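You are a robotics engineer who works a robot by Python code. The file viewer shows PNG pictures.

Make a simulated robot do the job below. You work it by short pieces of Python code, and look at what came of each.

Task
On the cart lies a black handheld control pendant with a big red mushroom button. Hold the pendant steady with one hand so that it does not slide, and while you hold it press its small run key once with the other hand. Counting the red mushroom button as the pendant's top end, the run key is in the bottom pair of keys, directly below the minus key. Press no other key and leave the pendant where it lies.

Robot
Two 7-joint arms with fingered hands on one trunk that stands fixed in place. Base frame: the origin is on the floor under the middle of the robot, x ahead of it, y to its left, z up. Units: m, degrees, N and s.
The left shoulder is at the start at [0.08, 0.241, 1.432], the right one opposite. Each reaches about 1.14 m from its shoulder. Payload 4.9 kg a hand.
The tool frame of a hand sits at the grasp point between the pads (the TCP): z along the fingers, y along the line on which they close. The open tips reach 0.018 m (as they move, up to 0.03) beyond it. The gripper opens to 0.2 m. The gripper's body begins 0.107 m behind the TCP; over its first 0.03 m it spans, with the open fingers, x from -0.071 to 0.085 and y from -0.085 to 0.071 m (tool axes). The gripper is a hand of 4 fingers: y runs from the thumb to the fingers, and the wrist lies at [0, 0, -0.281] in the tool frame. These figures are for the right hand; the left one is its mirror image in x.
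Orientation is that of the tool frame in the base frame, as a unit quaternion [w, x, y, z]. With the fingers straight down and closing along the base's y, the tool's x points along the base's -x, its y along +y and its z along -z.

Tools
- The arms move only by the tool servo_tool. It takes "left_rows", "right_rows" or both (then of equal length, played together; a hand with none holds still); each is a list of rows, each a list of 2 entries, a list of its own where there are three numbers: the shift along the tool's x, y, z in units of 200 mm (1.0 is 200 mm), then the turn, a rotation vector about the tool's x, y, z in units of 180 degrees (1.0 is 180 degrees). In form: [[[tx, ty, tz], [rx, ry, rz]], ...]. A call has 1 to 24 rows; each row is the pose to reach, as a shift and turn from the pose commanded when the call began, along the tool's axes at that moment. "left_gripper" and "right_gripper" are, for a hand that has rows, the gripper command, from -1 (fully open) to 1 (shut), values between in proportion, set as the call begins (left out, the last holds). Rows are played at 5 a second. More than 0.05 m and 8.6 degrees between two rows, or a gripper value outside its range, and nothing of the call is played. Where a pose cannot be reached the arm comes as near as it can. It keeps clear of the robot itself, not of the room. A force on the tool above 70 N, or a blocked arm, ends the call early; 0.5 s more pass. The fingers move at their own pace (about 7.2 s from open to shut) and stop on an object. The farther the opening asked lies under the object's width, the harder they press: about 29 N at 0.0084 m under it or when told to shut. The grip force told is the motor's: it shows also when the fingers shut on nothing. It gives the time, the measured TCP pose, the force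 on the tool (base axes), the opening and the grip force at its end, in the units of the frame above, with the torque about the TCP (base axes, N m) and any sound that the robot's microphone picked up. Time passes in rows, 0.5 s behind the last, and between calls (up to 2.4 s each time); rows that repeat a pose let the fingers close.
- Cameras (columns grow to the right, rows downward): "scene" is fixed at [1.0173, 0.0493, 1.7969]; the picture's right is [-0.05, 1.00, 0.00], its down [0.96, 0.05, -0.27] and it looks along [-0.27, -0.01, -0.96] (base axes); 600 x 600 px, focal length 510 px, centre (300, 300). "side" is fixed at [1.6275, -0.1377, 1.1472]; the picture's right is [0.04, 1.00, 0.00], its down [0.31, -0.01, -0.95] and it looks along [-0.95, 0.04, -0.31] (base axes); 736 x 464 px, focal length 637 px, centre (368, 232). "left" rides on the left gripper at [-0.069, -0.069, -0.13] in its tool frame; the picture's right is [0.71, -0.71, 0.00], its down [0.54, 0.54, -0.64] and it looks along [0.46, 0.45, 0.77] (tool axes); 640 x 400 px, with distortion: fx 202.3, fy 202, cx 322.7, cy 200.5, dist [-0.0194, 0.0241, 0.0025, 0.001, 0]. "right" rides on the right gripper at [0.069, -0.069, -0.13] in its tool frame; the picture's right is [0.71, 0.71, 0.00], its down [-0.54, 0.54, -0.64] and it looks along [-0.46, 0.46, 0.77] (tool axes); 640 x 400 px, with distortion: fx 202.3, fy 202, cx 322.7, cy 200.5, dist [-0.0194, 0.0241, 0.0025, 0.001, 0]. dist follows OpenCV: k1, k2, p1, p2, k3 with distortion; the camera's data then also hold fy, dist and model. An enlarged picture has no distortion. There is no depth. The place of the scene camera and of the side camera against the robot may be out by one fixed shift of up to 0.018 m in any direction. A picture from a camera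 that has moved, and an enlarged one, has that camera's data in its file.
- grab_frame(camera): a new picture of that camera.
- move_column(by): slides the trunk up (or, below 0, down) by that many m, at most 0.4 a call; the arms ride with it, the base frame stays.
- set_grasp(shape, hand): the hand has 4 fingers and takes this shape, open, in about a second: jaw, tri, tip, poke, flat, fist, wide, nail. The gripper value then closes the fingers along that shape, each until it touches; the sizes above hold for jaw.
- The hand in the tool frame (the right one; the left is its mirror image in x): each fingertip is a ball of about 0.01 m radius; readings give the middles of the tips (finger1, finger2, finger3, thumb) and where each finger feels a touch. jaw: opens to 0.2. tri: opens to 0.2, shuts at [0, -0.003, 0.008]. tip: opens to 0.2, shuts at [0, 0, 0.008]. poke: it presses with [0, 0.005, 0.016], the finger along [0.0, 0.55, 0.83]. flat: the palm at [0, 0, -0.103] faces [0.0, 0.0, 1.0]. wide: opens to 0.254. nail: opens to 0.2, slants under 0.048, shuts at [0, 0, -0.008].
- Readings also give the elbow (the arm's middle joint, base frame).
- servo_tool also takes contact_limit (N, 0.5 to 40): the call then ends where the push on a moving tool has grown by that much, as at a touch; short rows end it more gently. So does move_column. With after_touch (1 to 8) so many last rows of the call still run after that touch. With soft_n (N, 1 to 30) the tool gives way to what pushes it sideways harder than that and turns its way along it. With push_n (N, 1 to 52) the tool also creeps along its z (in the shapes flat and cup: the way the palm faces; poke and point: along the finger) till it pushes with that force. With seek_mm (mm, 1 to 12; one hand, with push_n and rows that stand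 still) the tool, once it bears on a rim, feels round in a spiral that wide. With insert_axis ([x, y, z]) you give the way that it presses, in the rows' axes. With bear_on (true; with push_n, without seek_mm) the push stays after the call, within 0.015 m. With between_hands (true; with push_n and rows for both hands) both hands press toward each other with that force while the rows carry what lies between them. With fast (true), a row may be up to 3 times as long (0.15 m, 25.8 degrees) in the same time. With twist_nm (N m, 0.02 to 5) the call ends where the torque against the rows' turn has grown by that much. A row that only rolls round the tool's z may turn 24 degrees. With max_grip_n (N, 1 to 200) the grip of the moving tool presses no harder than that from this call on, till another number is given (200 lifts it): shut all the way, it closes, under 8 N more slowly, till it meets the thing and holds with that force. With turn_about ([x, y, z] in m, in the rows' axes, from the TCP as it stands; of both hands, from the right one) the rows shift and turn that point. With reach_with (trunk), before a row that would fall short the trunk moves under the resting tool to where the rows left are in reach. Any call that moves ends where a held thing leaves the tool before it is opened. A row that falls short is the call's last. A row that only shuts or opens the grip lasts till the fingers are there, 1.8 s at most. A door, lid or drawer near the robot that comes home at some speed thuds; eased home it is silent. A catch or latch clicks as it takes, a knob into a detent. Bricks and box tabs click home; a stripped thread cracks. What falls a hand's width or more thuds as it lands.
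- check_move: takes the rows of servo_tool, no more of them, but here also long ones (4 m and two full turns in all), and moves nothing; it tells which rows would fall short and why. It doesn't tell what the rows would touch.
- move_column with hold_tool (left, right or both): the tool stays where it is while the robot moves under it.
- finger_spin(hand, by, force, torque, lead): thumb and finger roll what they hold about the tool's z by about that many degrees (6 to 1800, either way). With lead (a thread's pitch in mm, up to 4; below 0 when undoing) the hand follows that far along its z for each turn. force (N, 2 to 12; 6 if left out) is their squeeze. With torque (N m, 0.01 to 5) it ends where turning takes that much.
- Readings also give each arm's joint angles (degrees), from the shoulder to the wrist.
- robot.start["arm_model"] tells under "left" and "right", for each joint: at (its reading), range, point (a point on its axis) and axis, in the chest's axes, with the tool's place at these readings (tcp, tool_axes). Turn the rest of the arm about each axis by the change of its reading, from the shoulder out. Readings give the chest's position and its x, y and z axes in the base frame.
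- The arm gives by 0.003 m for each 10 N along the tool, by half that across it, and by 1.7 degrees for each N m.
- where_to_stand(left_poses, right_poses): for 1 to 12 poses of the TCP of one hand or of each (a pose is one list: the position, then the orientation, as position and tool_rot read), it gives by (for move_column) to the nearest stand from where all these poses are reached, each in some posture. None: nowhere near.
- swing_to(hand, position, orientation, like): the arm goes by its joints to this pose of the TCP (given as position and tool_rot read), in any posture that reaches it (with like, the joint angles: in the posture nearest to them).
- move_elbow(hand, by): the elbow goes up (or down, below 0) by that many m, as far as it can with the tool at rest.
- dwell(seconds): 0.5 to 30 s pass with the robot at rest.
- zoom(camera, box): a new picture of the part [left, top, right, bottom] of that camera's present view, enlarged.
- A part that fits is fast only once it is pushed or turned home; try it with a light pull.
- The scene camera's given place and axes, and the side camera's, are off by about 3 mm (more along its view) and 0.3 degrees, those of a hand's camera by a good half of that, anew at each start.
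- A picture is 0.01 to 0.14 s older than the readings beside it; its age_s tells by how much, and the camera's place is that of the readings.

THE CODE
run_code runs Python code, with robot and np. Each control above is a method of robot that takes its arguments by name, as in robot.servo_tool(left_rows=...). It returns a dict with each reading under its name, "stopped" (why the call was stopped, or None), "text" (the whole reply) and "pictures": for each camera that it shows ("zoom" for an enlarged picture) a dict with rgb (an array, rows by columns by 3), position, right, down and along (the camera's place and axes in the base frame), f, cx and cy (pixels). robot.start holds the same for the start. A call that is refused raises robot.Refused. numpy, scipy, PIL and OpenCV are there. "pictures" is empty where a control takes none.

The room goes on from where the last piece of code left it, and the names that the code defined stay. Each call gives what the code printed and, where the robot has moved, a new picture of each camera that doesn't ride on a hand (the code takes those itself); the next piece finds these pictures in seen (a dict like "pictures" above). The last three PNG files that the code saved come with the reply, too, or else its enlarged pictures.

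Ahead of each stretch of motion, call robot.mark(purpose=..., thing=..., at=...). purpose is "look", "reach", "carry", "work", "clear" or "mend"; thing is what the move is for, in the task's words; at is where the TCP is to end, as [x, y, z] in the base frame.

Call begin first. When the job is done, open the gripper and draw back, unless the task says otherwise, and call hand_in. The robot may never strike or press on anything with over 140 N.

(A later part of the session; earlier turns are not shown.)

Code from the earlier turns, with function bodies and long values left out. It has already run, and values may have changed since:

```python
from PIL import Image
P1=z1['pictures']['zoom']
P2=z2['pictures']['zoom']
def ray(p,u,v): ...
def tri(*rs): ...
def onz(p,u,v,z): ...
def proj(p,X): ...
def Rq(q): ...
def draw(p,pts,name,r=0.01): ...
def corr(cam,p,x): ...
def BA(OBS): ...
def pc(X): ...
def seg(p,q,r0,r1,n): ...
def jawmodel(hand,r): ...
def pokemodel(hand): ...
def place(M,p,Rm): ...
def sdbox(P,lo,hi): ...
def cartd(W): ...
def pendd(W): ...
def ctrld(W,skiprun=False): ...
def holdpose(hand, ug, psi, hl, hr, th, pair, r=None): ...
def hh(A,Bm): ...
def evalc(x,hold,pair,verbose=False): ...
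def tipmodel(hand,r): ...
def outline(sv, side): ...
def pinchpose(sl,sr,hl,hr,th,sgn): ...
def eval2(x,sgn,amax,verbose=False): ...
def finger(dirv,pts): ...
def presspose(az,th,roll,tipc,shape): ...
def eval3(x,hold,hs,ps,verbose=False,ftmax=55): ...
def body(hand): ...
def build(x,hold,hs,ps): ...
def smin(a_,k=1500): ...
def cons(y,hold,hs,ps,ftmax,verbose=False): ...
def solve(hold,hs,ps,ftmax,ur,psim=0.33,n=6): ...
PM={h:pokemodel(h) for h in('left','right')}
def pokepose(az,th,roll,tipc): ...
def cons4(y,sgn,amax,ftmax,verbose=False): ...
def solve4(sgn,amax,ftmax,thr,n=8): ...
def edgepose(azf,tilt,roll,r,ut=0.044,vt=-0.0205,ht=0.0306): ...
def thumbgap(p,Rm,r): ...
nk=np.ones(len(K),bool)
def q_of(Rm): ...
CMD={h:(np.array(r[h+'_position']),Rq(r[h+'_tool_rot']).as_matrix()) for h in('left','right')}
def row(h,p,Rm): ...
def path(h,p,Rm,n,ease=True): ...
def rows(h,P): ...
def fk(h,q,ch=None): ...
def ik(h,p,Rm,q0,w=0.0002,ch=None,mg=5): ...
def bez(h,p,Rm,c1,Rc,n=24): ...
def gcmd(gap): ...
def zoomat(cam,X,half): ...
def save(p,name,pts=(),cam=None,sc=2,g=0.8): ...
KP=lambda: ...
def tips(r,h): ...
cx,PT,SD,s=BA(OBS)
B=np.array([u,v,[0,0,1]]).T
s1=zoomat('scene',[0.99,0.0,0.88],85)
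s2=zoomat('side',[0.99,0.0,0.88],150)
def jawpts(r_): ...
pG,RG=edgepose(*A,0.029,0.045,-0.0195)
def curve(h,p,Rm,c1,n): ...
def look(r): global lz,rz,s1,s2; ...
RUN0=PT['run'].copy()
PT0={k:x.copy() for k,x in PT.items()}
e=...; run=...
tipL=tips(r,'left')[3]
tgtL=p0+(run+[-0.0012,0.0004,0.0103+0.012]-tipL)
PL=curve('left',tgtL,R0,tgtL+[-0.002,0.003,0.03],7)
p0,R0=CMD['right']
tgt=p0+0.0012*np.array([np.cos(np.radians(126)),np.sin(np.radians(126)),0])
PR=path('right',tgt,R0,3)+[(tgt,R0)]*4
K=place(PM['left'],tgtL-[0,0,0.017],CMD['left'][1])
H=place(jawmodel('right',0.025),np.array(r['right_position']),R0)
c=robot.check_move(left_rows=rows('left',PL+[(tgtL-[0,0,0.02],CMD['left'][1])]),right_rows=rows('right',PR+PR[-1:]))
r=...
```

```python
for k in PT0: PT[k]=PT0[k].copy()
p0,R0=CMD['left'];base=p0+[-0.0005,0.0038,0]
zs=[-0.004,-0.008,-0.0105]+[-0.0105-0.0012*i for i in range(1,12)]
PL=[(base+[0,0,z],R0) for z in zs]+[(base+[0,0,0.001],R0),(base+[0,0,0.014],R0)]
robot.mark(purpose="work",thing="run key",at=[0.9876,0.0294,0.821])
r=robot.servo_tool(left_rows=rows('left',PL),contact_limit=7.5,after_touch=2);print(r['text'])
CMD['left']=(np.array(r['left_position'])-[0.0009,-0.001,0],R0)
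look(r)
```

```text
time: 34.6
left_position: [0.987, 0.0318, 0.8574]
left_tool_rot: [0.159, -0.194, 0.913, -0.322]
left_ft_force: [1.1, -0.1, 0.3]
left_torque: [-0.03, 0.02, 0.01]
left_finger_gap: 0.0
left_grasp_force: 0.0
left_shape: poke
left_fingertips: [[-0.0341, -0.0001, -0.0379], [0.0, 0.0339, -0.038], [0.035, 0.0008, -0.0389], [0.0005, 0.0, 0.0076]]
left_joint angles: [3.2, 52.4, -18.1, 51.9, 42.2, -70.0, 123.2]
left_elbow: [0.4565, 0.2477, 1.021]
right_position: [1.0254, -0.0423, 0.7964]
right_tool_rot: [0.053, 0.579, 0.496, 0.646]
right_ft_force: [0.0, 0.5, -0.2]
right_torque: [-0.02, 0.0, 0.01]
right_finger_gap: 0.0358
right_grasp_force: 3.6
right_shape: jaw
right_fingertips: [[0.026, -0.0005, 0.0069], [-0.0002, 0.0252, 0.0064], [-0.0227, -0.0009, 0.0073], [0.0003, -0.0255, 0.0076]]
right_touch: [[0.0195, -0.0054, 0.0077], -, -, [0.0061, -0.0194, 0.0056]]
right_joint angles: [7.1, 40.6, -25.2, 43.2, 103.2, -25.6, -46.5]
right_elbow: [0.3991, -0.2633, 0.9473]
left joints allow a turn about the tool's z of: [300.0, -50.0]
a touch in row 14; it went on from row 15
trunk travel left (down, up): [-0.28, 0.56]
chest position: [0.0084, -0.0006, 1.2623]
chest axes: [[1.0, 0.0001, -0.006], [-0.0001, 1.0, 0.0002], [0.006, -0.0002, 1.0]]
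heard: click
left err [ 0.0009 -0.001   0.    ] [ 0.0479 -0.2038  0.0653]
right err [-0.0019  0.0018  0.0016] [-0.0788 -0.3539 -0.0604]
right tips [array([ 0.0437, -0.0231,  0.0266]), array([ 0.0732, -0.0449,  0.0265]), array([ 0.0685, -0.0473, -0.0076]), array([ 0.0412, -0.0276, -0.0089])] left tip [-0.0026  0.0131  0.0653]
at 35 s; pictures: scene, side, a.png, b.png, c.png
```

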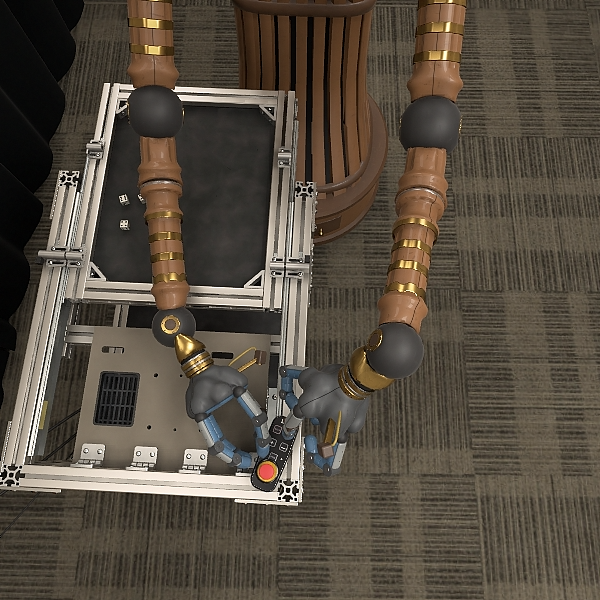

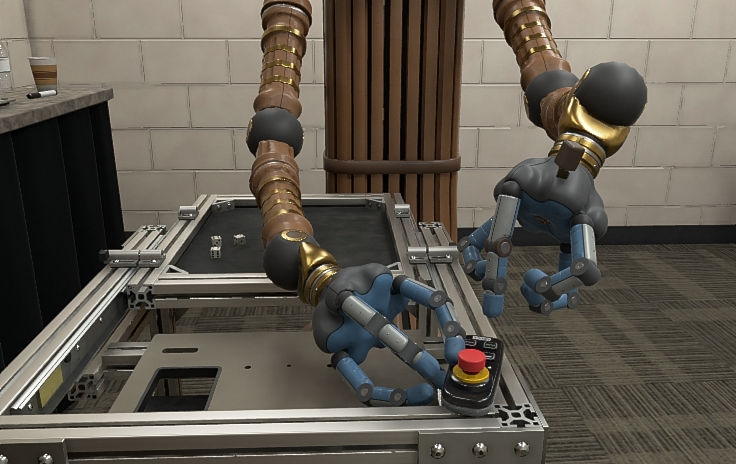

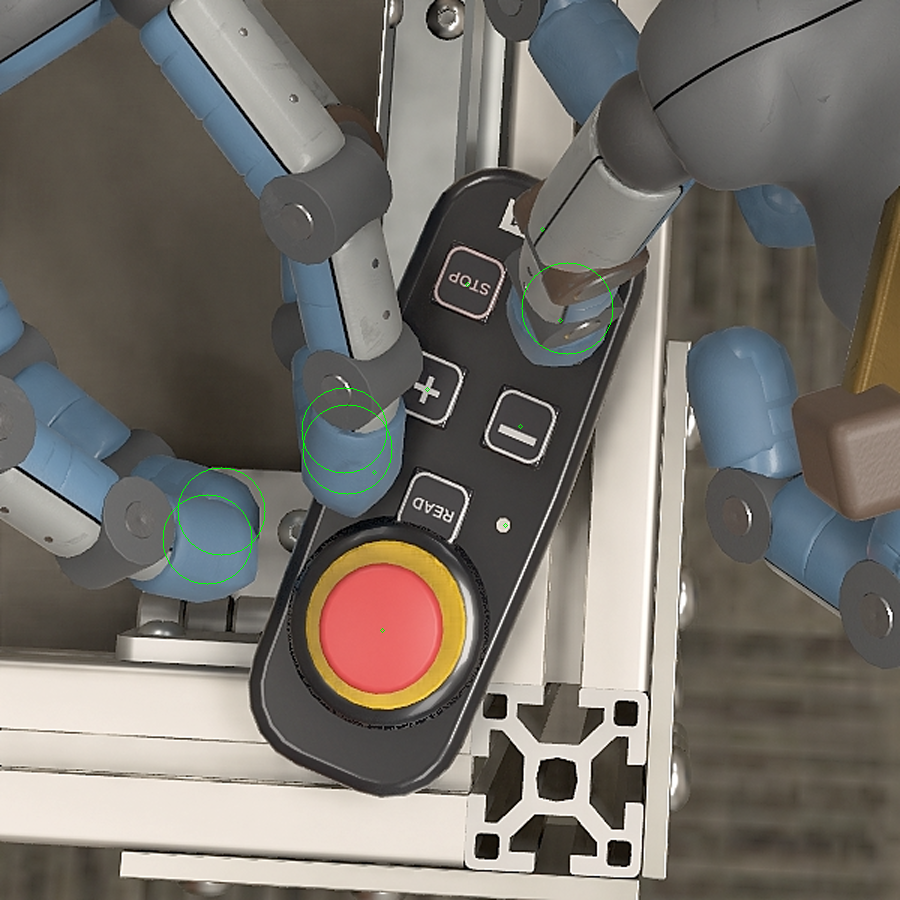

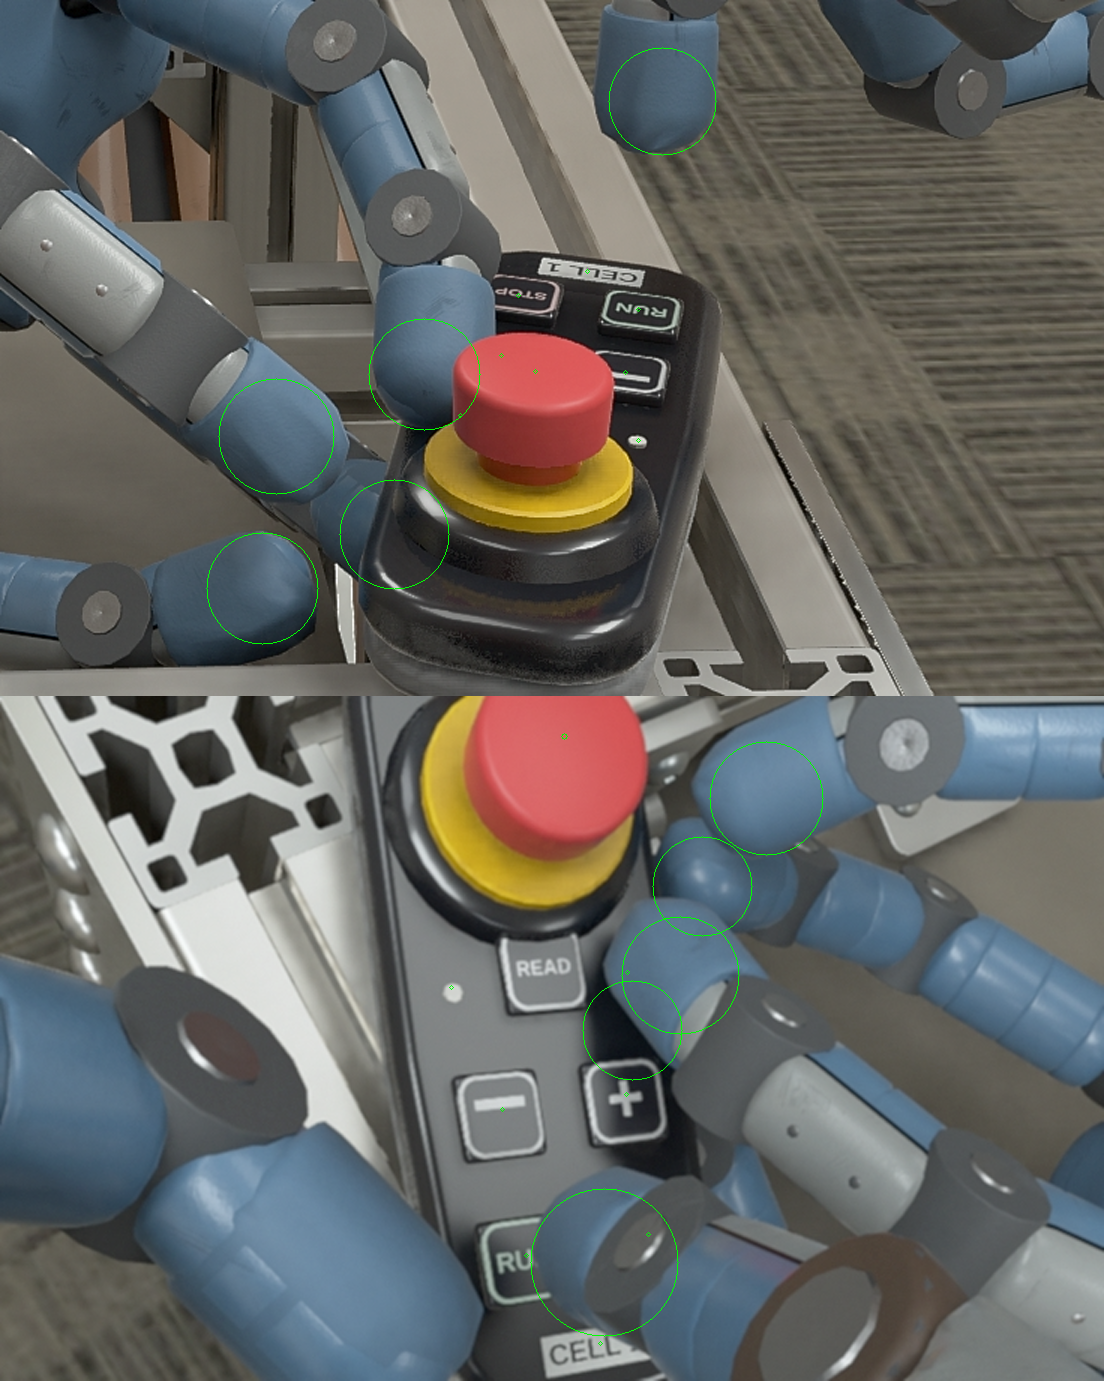

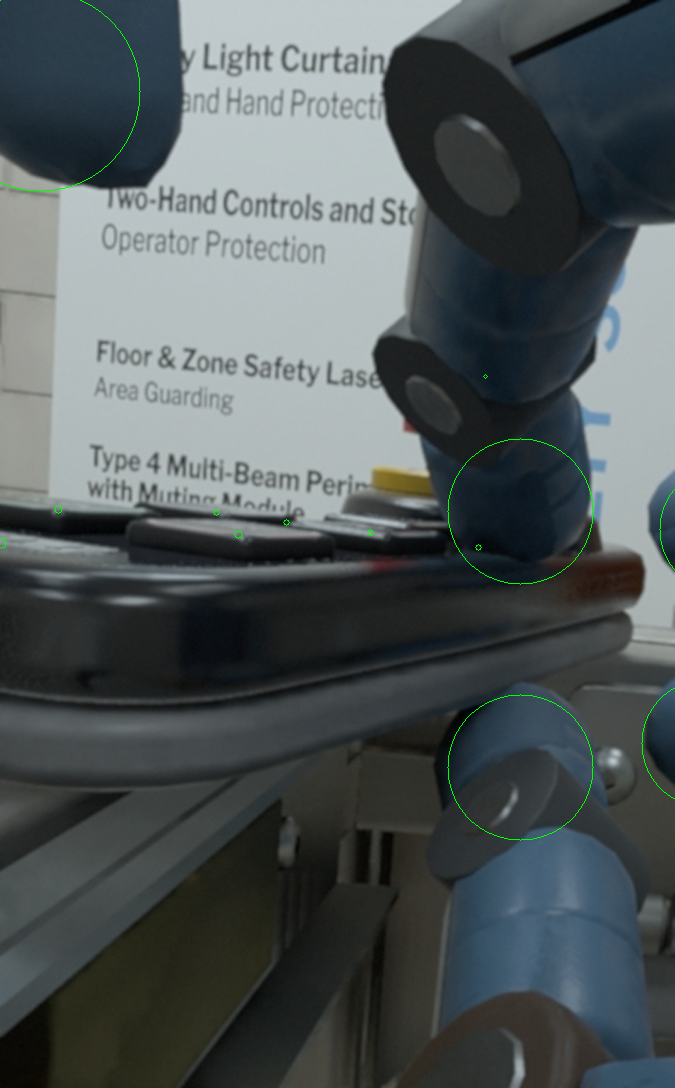

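```python
p0,R0=CMD['right'];out=np.array([-np.cos(np.radians(42)),-np.sin(np.radians(42)),0])
endR=p0+0.085*out+[0,0,0.13]
def cub(p0,c1,c2,p3,Rm,n):
    o=[]
    for i in range(1,n+1):
        t=i/n;t=t*t*(3-2*t);o.append(((1-t)**3*p0+3*t*(1-t)**2*c1+3*t*t*(1-t)*c2+t**3*p3,Rm))
    return o
PR=[(p0,R0)]*5+cub(p0,p0+0.06*out,p0+0.06*out+[0,0,0.01],endR,R0,11)
pl0,Rl0=CMD['left'];endL=pl0+[-0.07,0.11,0.10]
PL=cub(pl0,pl0+[0,0,0.03],endL-[-0.02,0.03,0.02],endL,Rl0,10);PL+=[PL[-1]]*6
off=np.array(r['right_position'])-p0
cl=np.array([[cartd(H).min(),pendd(H).min(),ctrld(H).min(),hh(H,place(PM['left'],*b_))] for a_,b_ in zip(PR,PL) for H in[place(jawmodel('right',0.038),a_[0]+off,a_[1])]]);print(cl[4:])
c=robot.check_move(left_rows=rows('left',PL),right_rows=rows('right',PR));print(c['text'].split('\n')[0])
if c['text'].startswith('every row') and cl.min()>0.002:
    robot.mark(purpose="clear",thing="control pendant",at=[float(x) for x in endR])
    r=robot.servo_tool(left_rows=rows('left',PL),right_rows=rows('right',PR),right_gripper=gcmd(0.056),max_grip_n=200);print(r['text'])
    if r['stopped'] is None: CMD['left']=PL[-1];CMD['right']=PR[-1]
    f1=robot.zoom(camera="scene", box=[225,400,325,500])['pictures']['zoom'];f2=robot.zoom(camera="side", box=[410,320,540,430])['pictures']['zoom']
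    Image.fromarray(np.hstack([P1['rgb'],f1['rgb']])).save('a.png');Image.fromarray(np.hstack([P2['rgb'],f2['rgb']])).save('b.png')
```

```text
[[0.006  0.0047 0.0034 0.0837]
 [0.0067 0.0047 0.0027 0.1132]
 [0.0086 0.0058 0.0054 0.1429]
 [0.0122 0.0124 0.0145 0.167 ]
 [0.0172 0.0229 0.026  0.1825]
 [0.0224 0.0311 0.0385 0.1887]
 [0.0352 0.0379 0.0463 0.1881]
 [0.0541 0.046  0.0522 0.1846]
 [0.0693 0.0613 0.0654 0.1816]
 [0.0892 0.079  0.0835 0.1812]
 [0.1066 0.0953 0.0995 0.1812]
 [0.1138 0.1021 0.1063 0.1816]]
every row is in reach
time: 39.0
left_position: [0.9164, 0.1416, 0.9553]
left_tool_rot: [0.156, -0.195, 0.913, -0.321]
left_ft_force: [0.9, 0.0, 0.4]
left_torque: [0.0, 0.01, 0.02]
left_finger_gap: 0.0
left_grasp_force: 0.1
left_shape: poke
left_fingertips: [[-0.0341, -0.0001, -0.0379], [0.0, 0.0339, -0.038], [0.035, 0.0008, -0.0389], [0.0005, 0.0, 0.0076]]
left_joint angles: [14.0, 46.6, -16.9, 77.5, 43.4, -90.1, 128.0]
left_elbow: [0.4244, 0.3167, 0.9833]
right_position: [0.962, -0.0985, 0.925]
right_tool_rot: [0.053, 0.579, 0.497, 0.645]
right_ft_force: [-1.1, -0.7, -0.2]
right_torque: [0.0, -0.03, 0.01]
right_finger_gap: 0.0556
right_grasp_force: 0.1
right_shape: jaw
right_fingertips: [[0.037, 0.0005, 0.0082], [-0.0008, 0.0383, 0.0072], [-0.0364, 0.0005, 0.0077], [0.0003, -0.0382, 0.0083]]
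right_joint angles: [25.6, 32.2, -36.8, 79.8, 64.5, -34.2, 0.8]
right_elbow: [0.3309, -0.3346, 0.9031]
left joints allow a turn about the tool's z of: [310.0, -50.0]
right joints allow a turn about the tool's z of: [180.0, -360.0]
trunk travel left (down, up): [-0.28, 0.56]
chest position: [0.0065, -0.0001, 1.2614]
chest axes: [[1.0, 0.0, -0.0055], [0.0, 1.0, 0.0], [0.0055, 0.0, 1.0]]
at 39 s; pictures: scene, side, a.png, b.png
```

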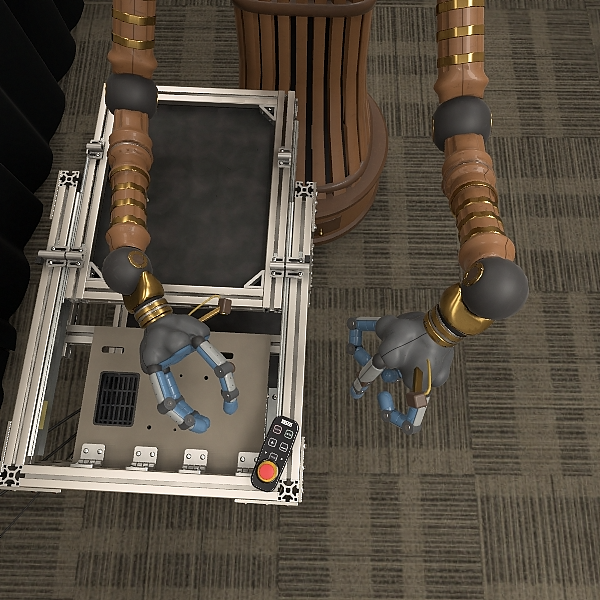

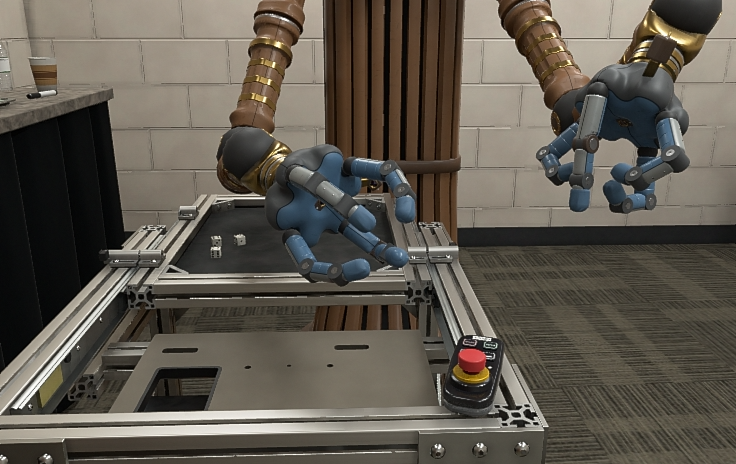

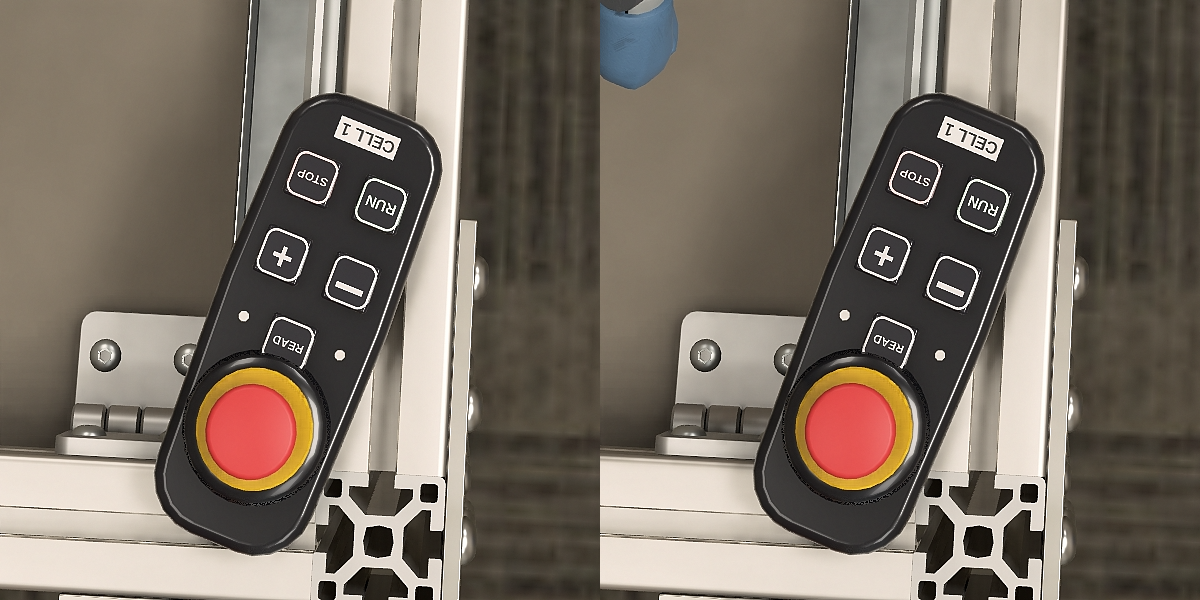

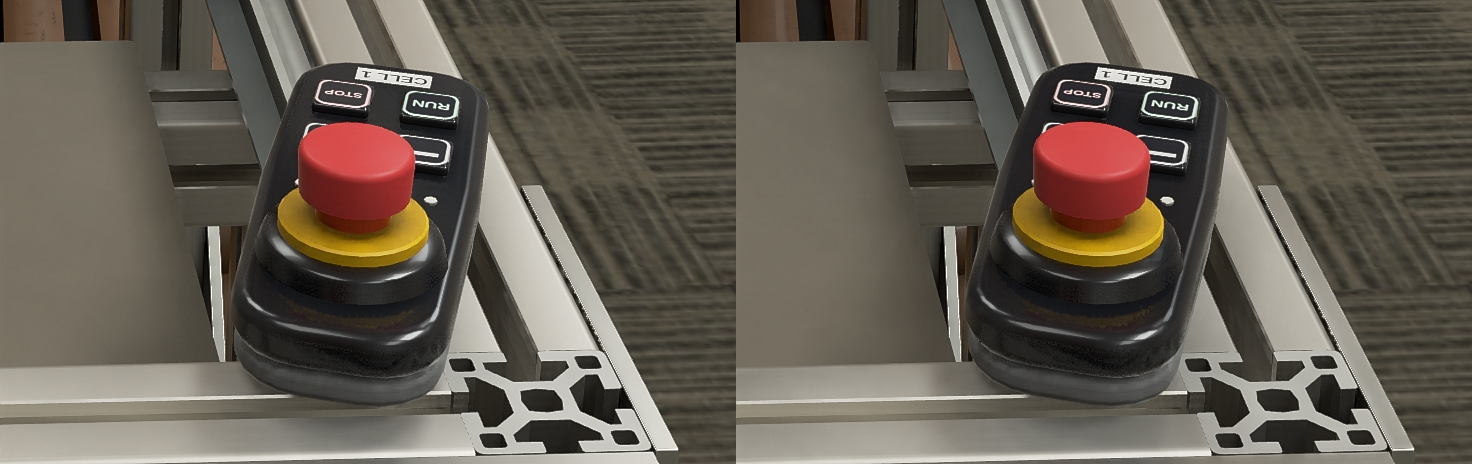

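Request:
hand_in()

```text
Handed in.
```

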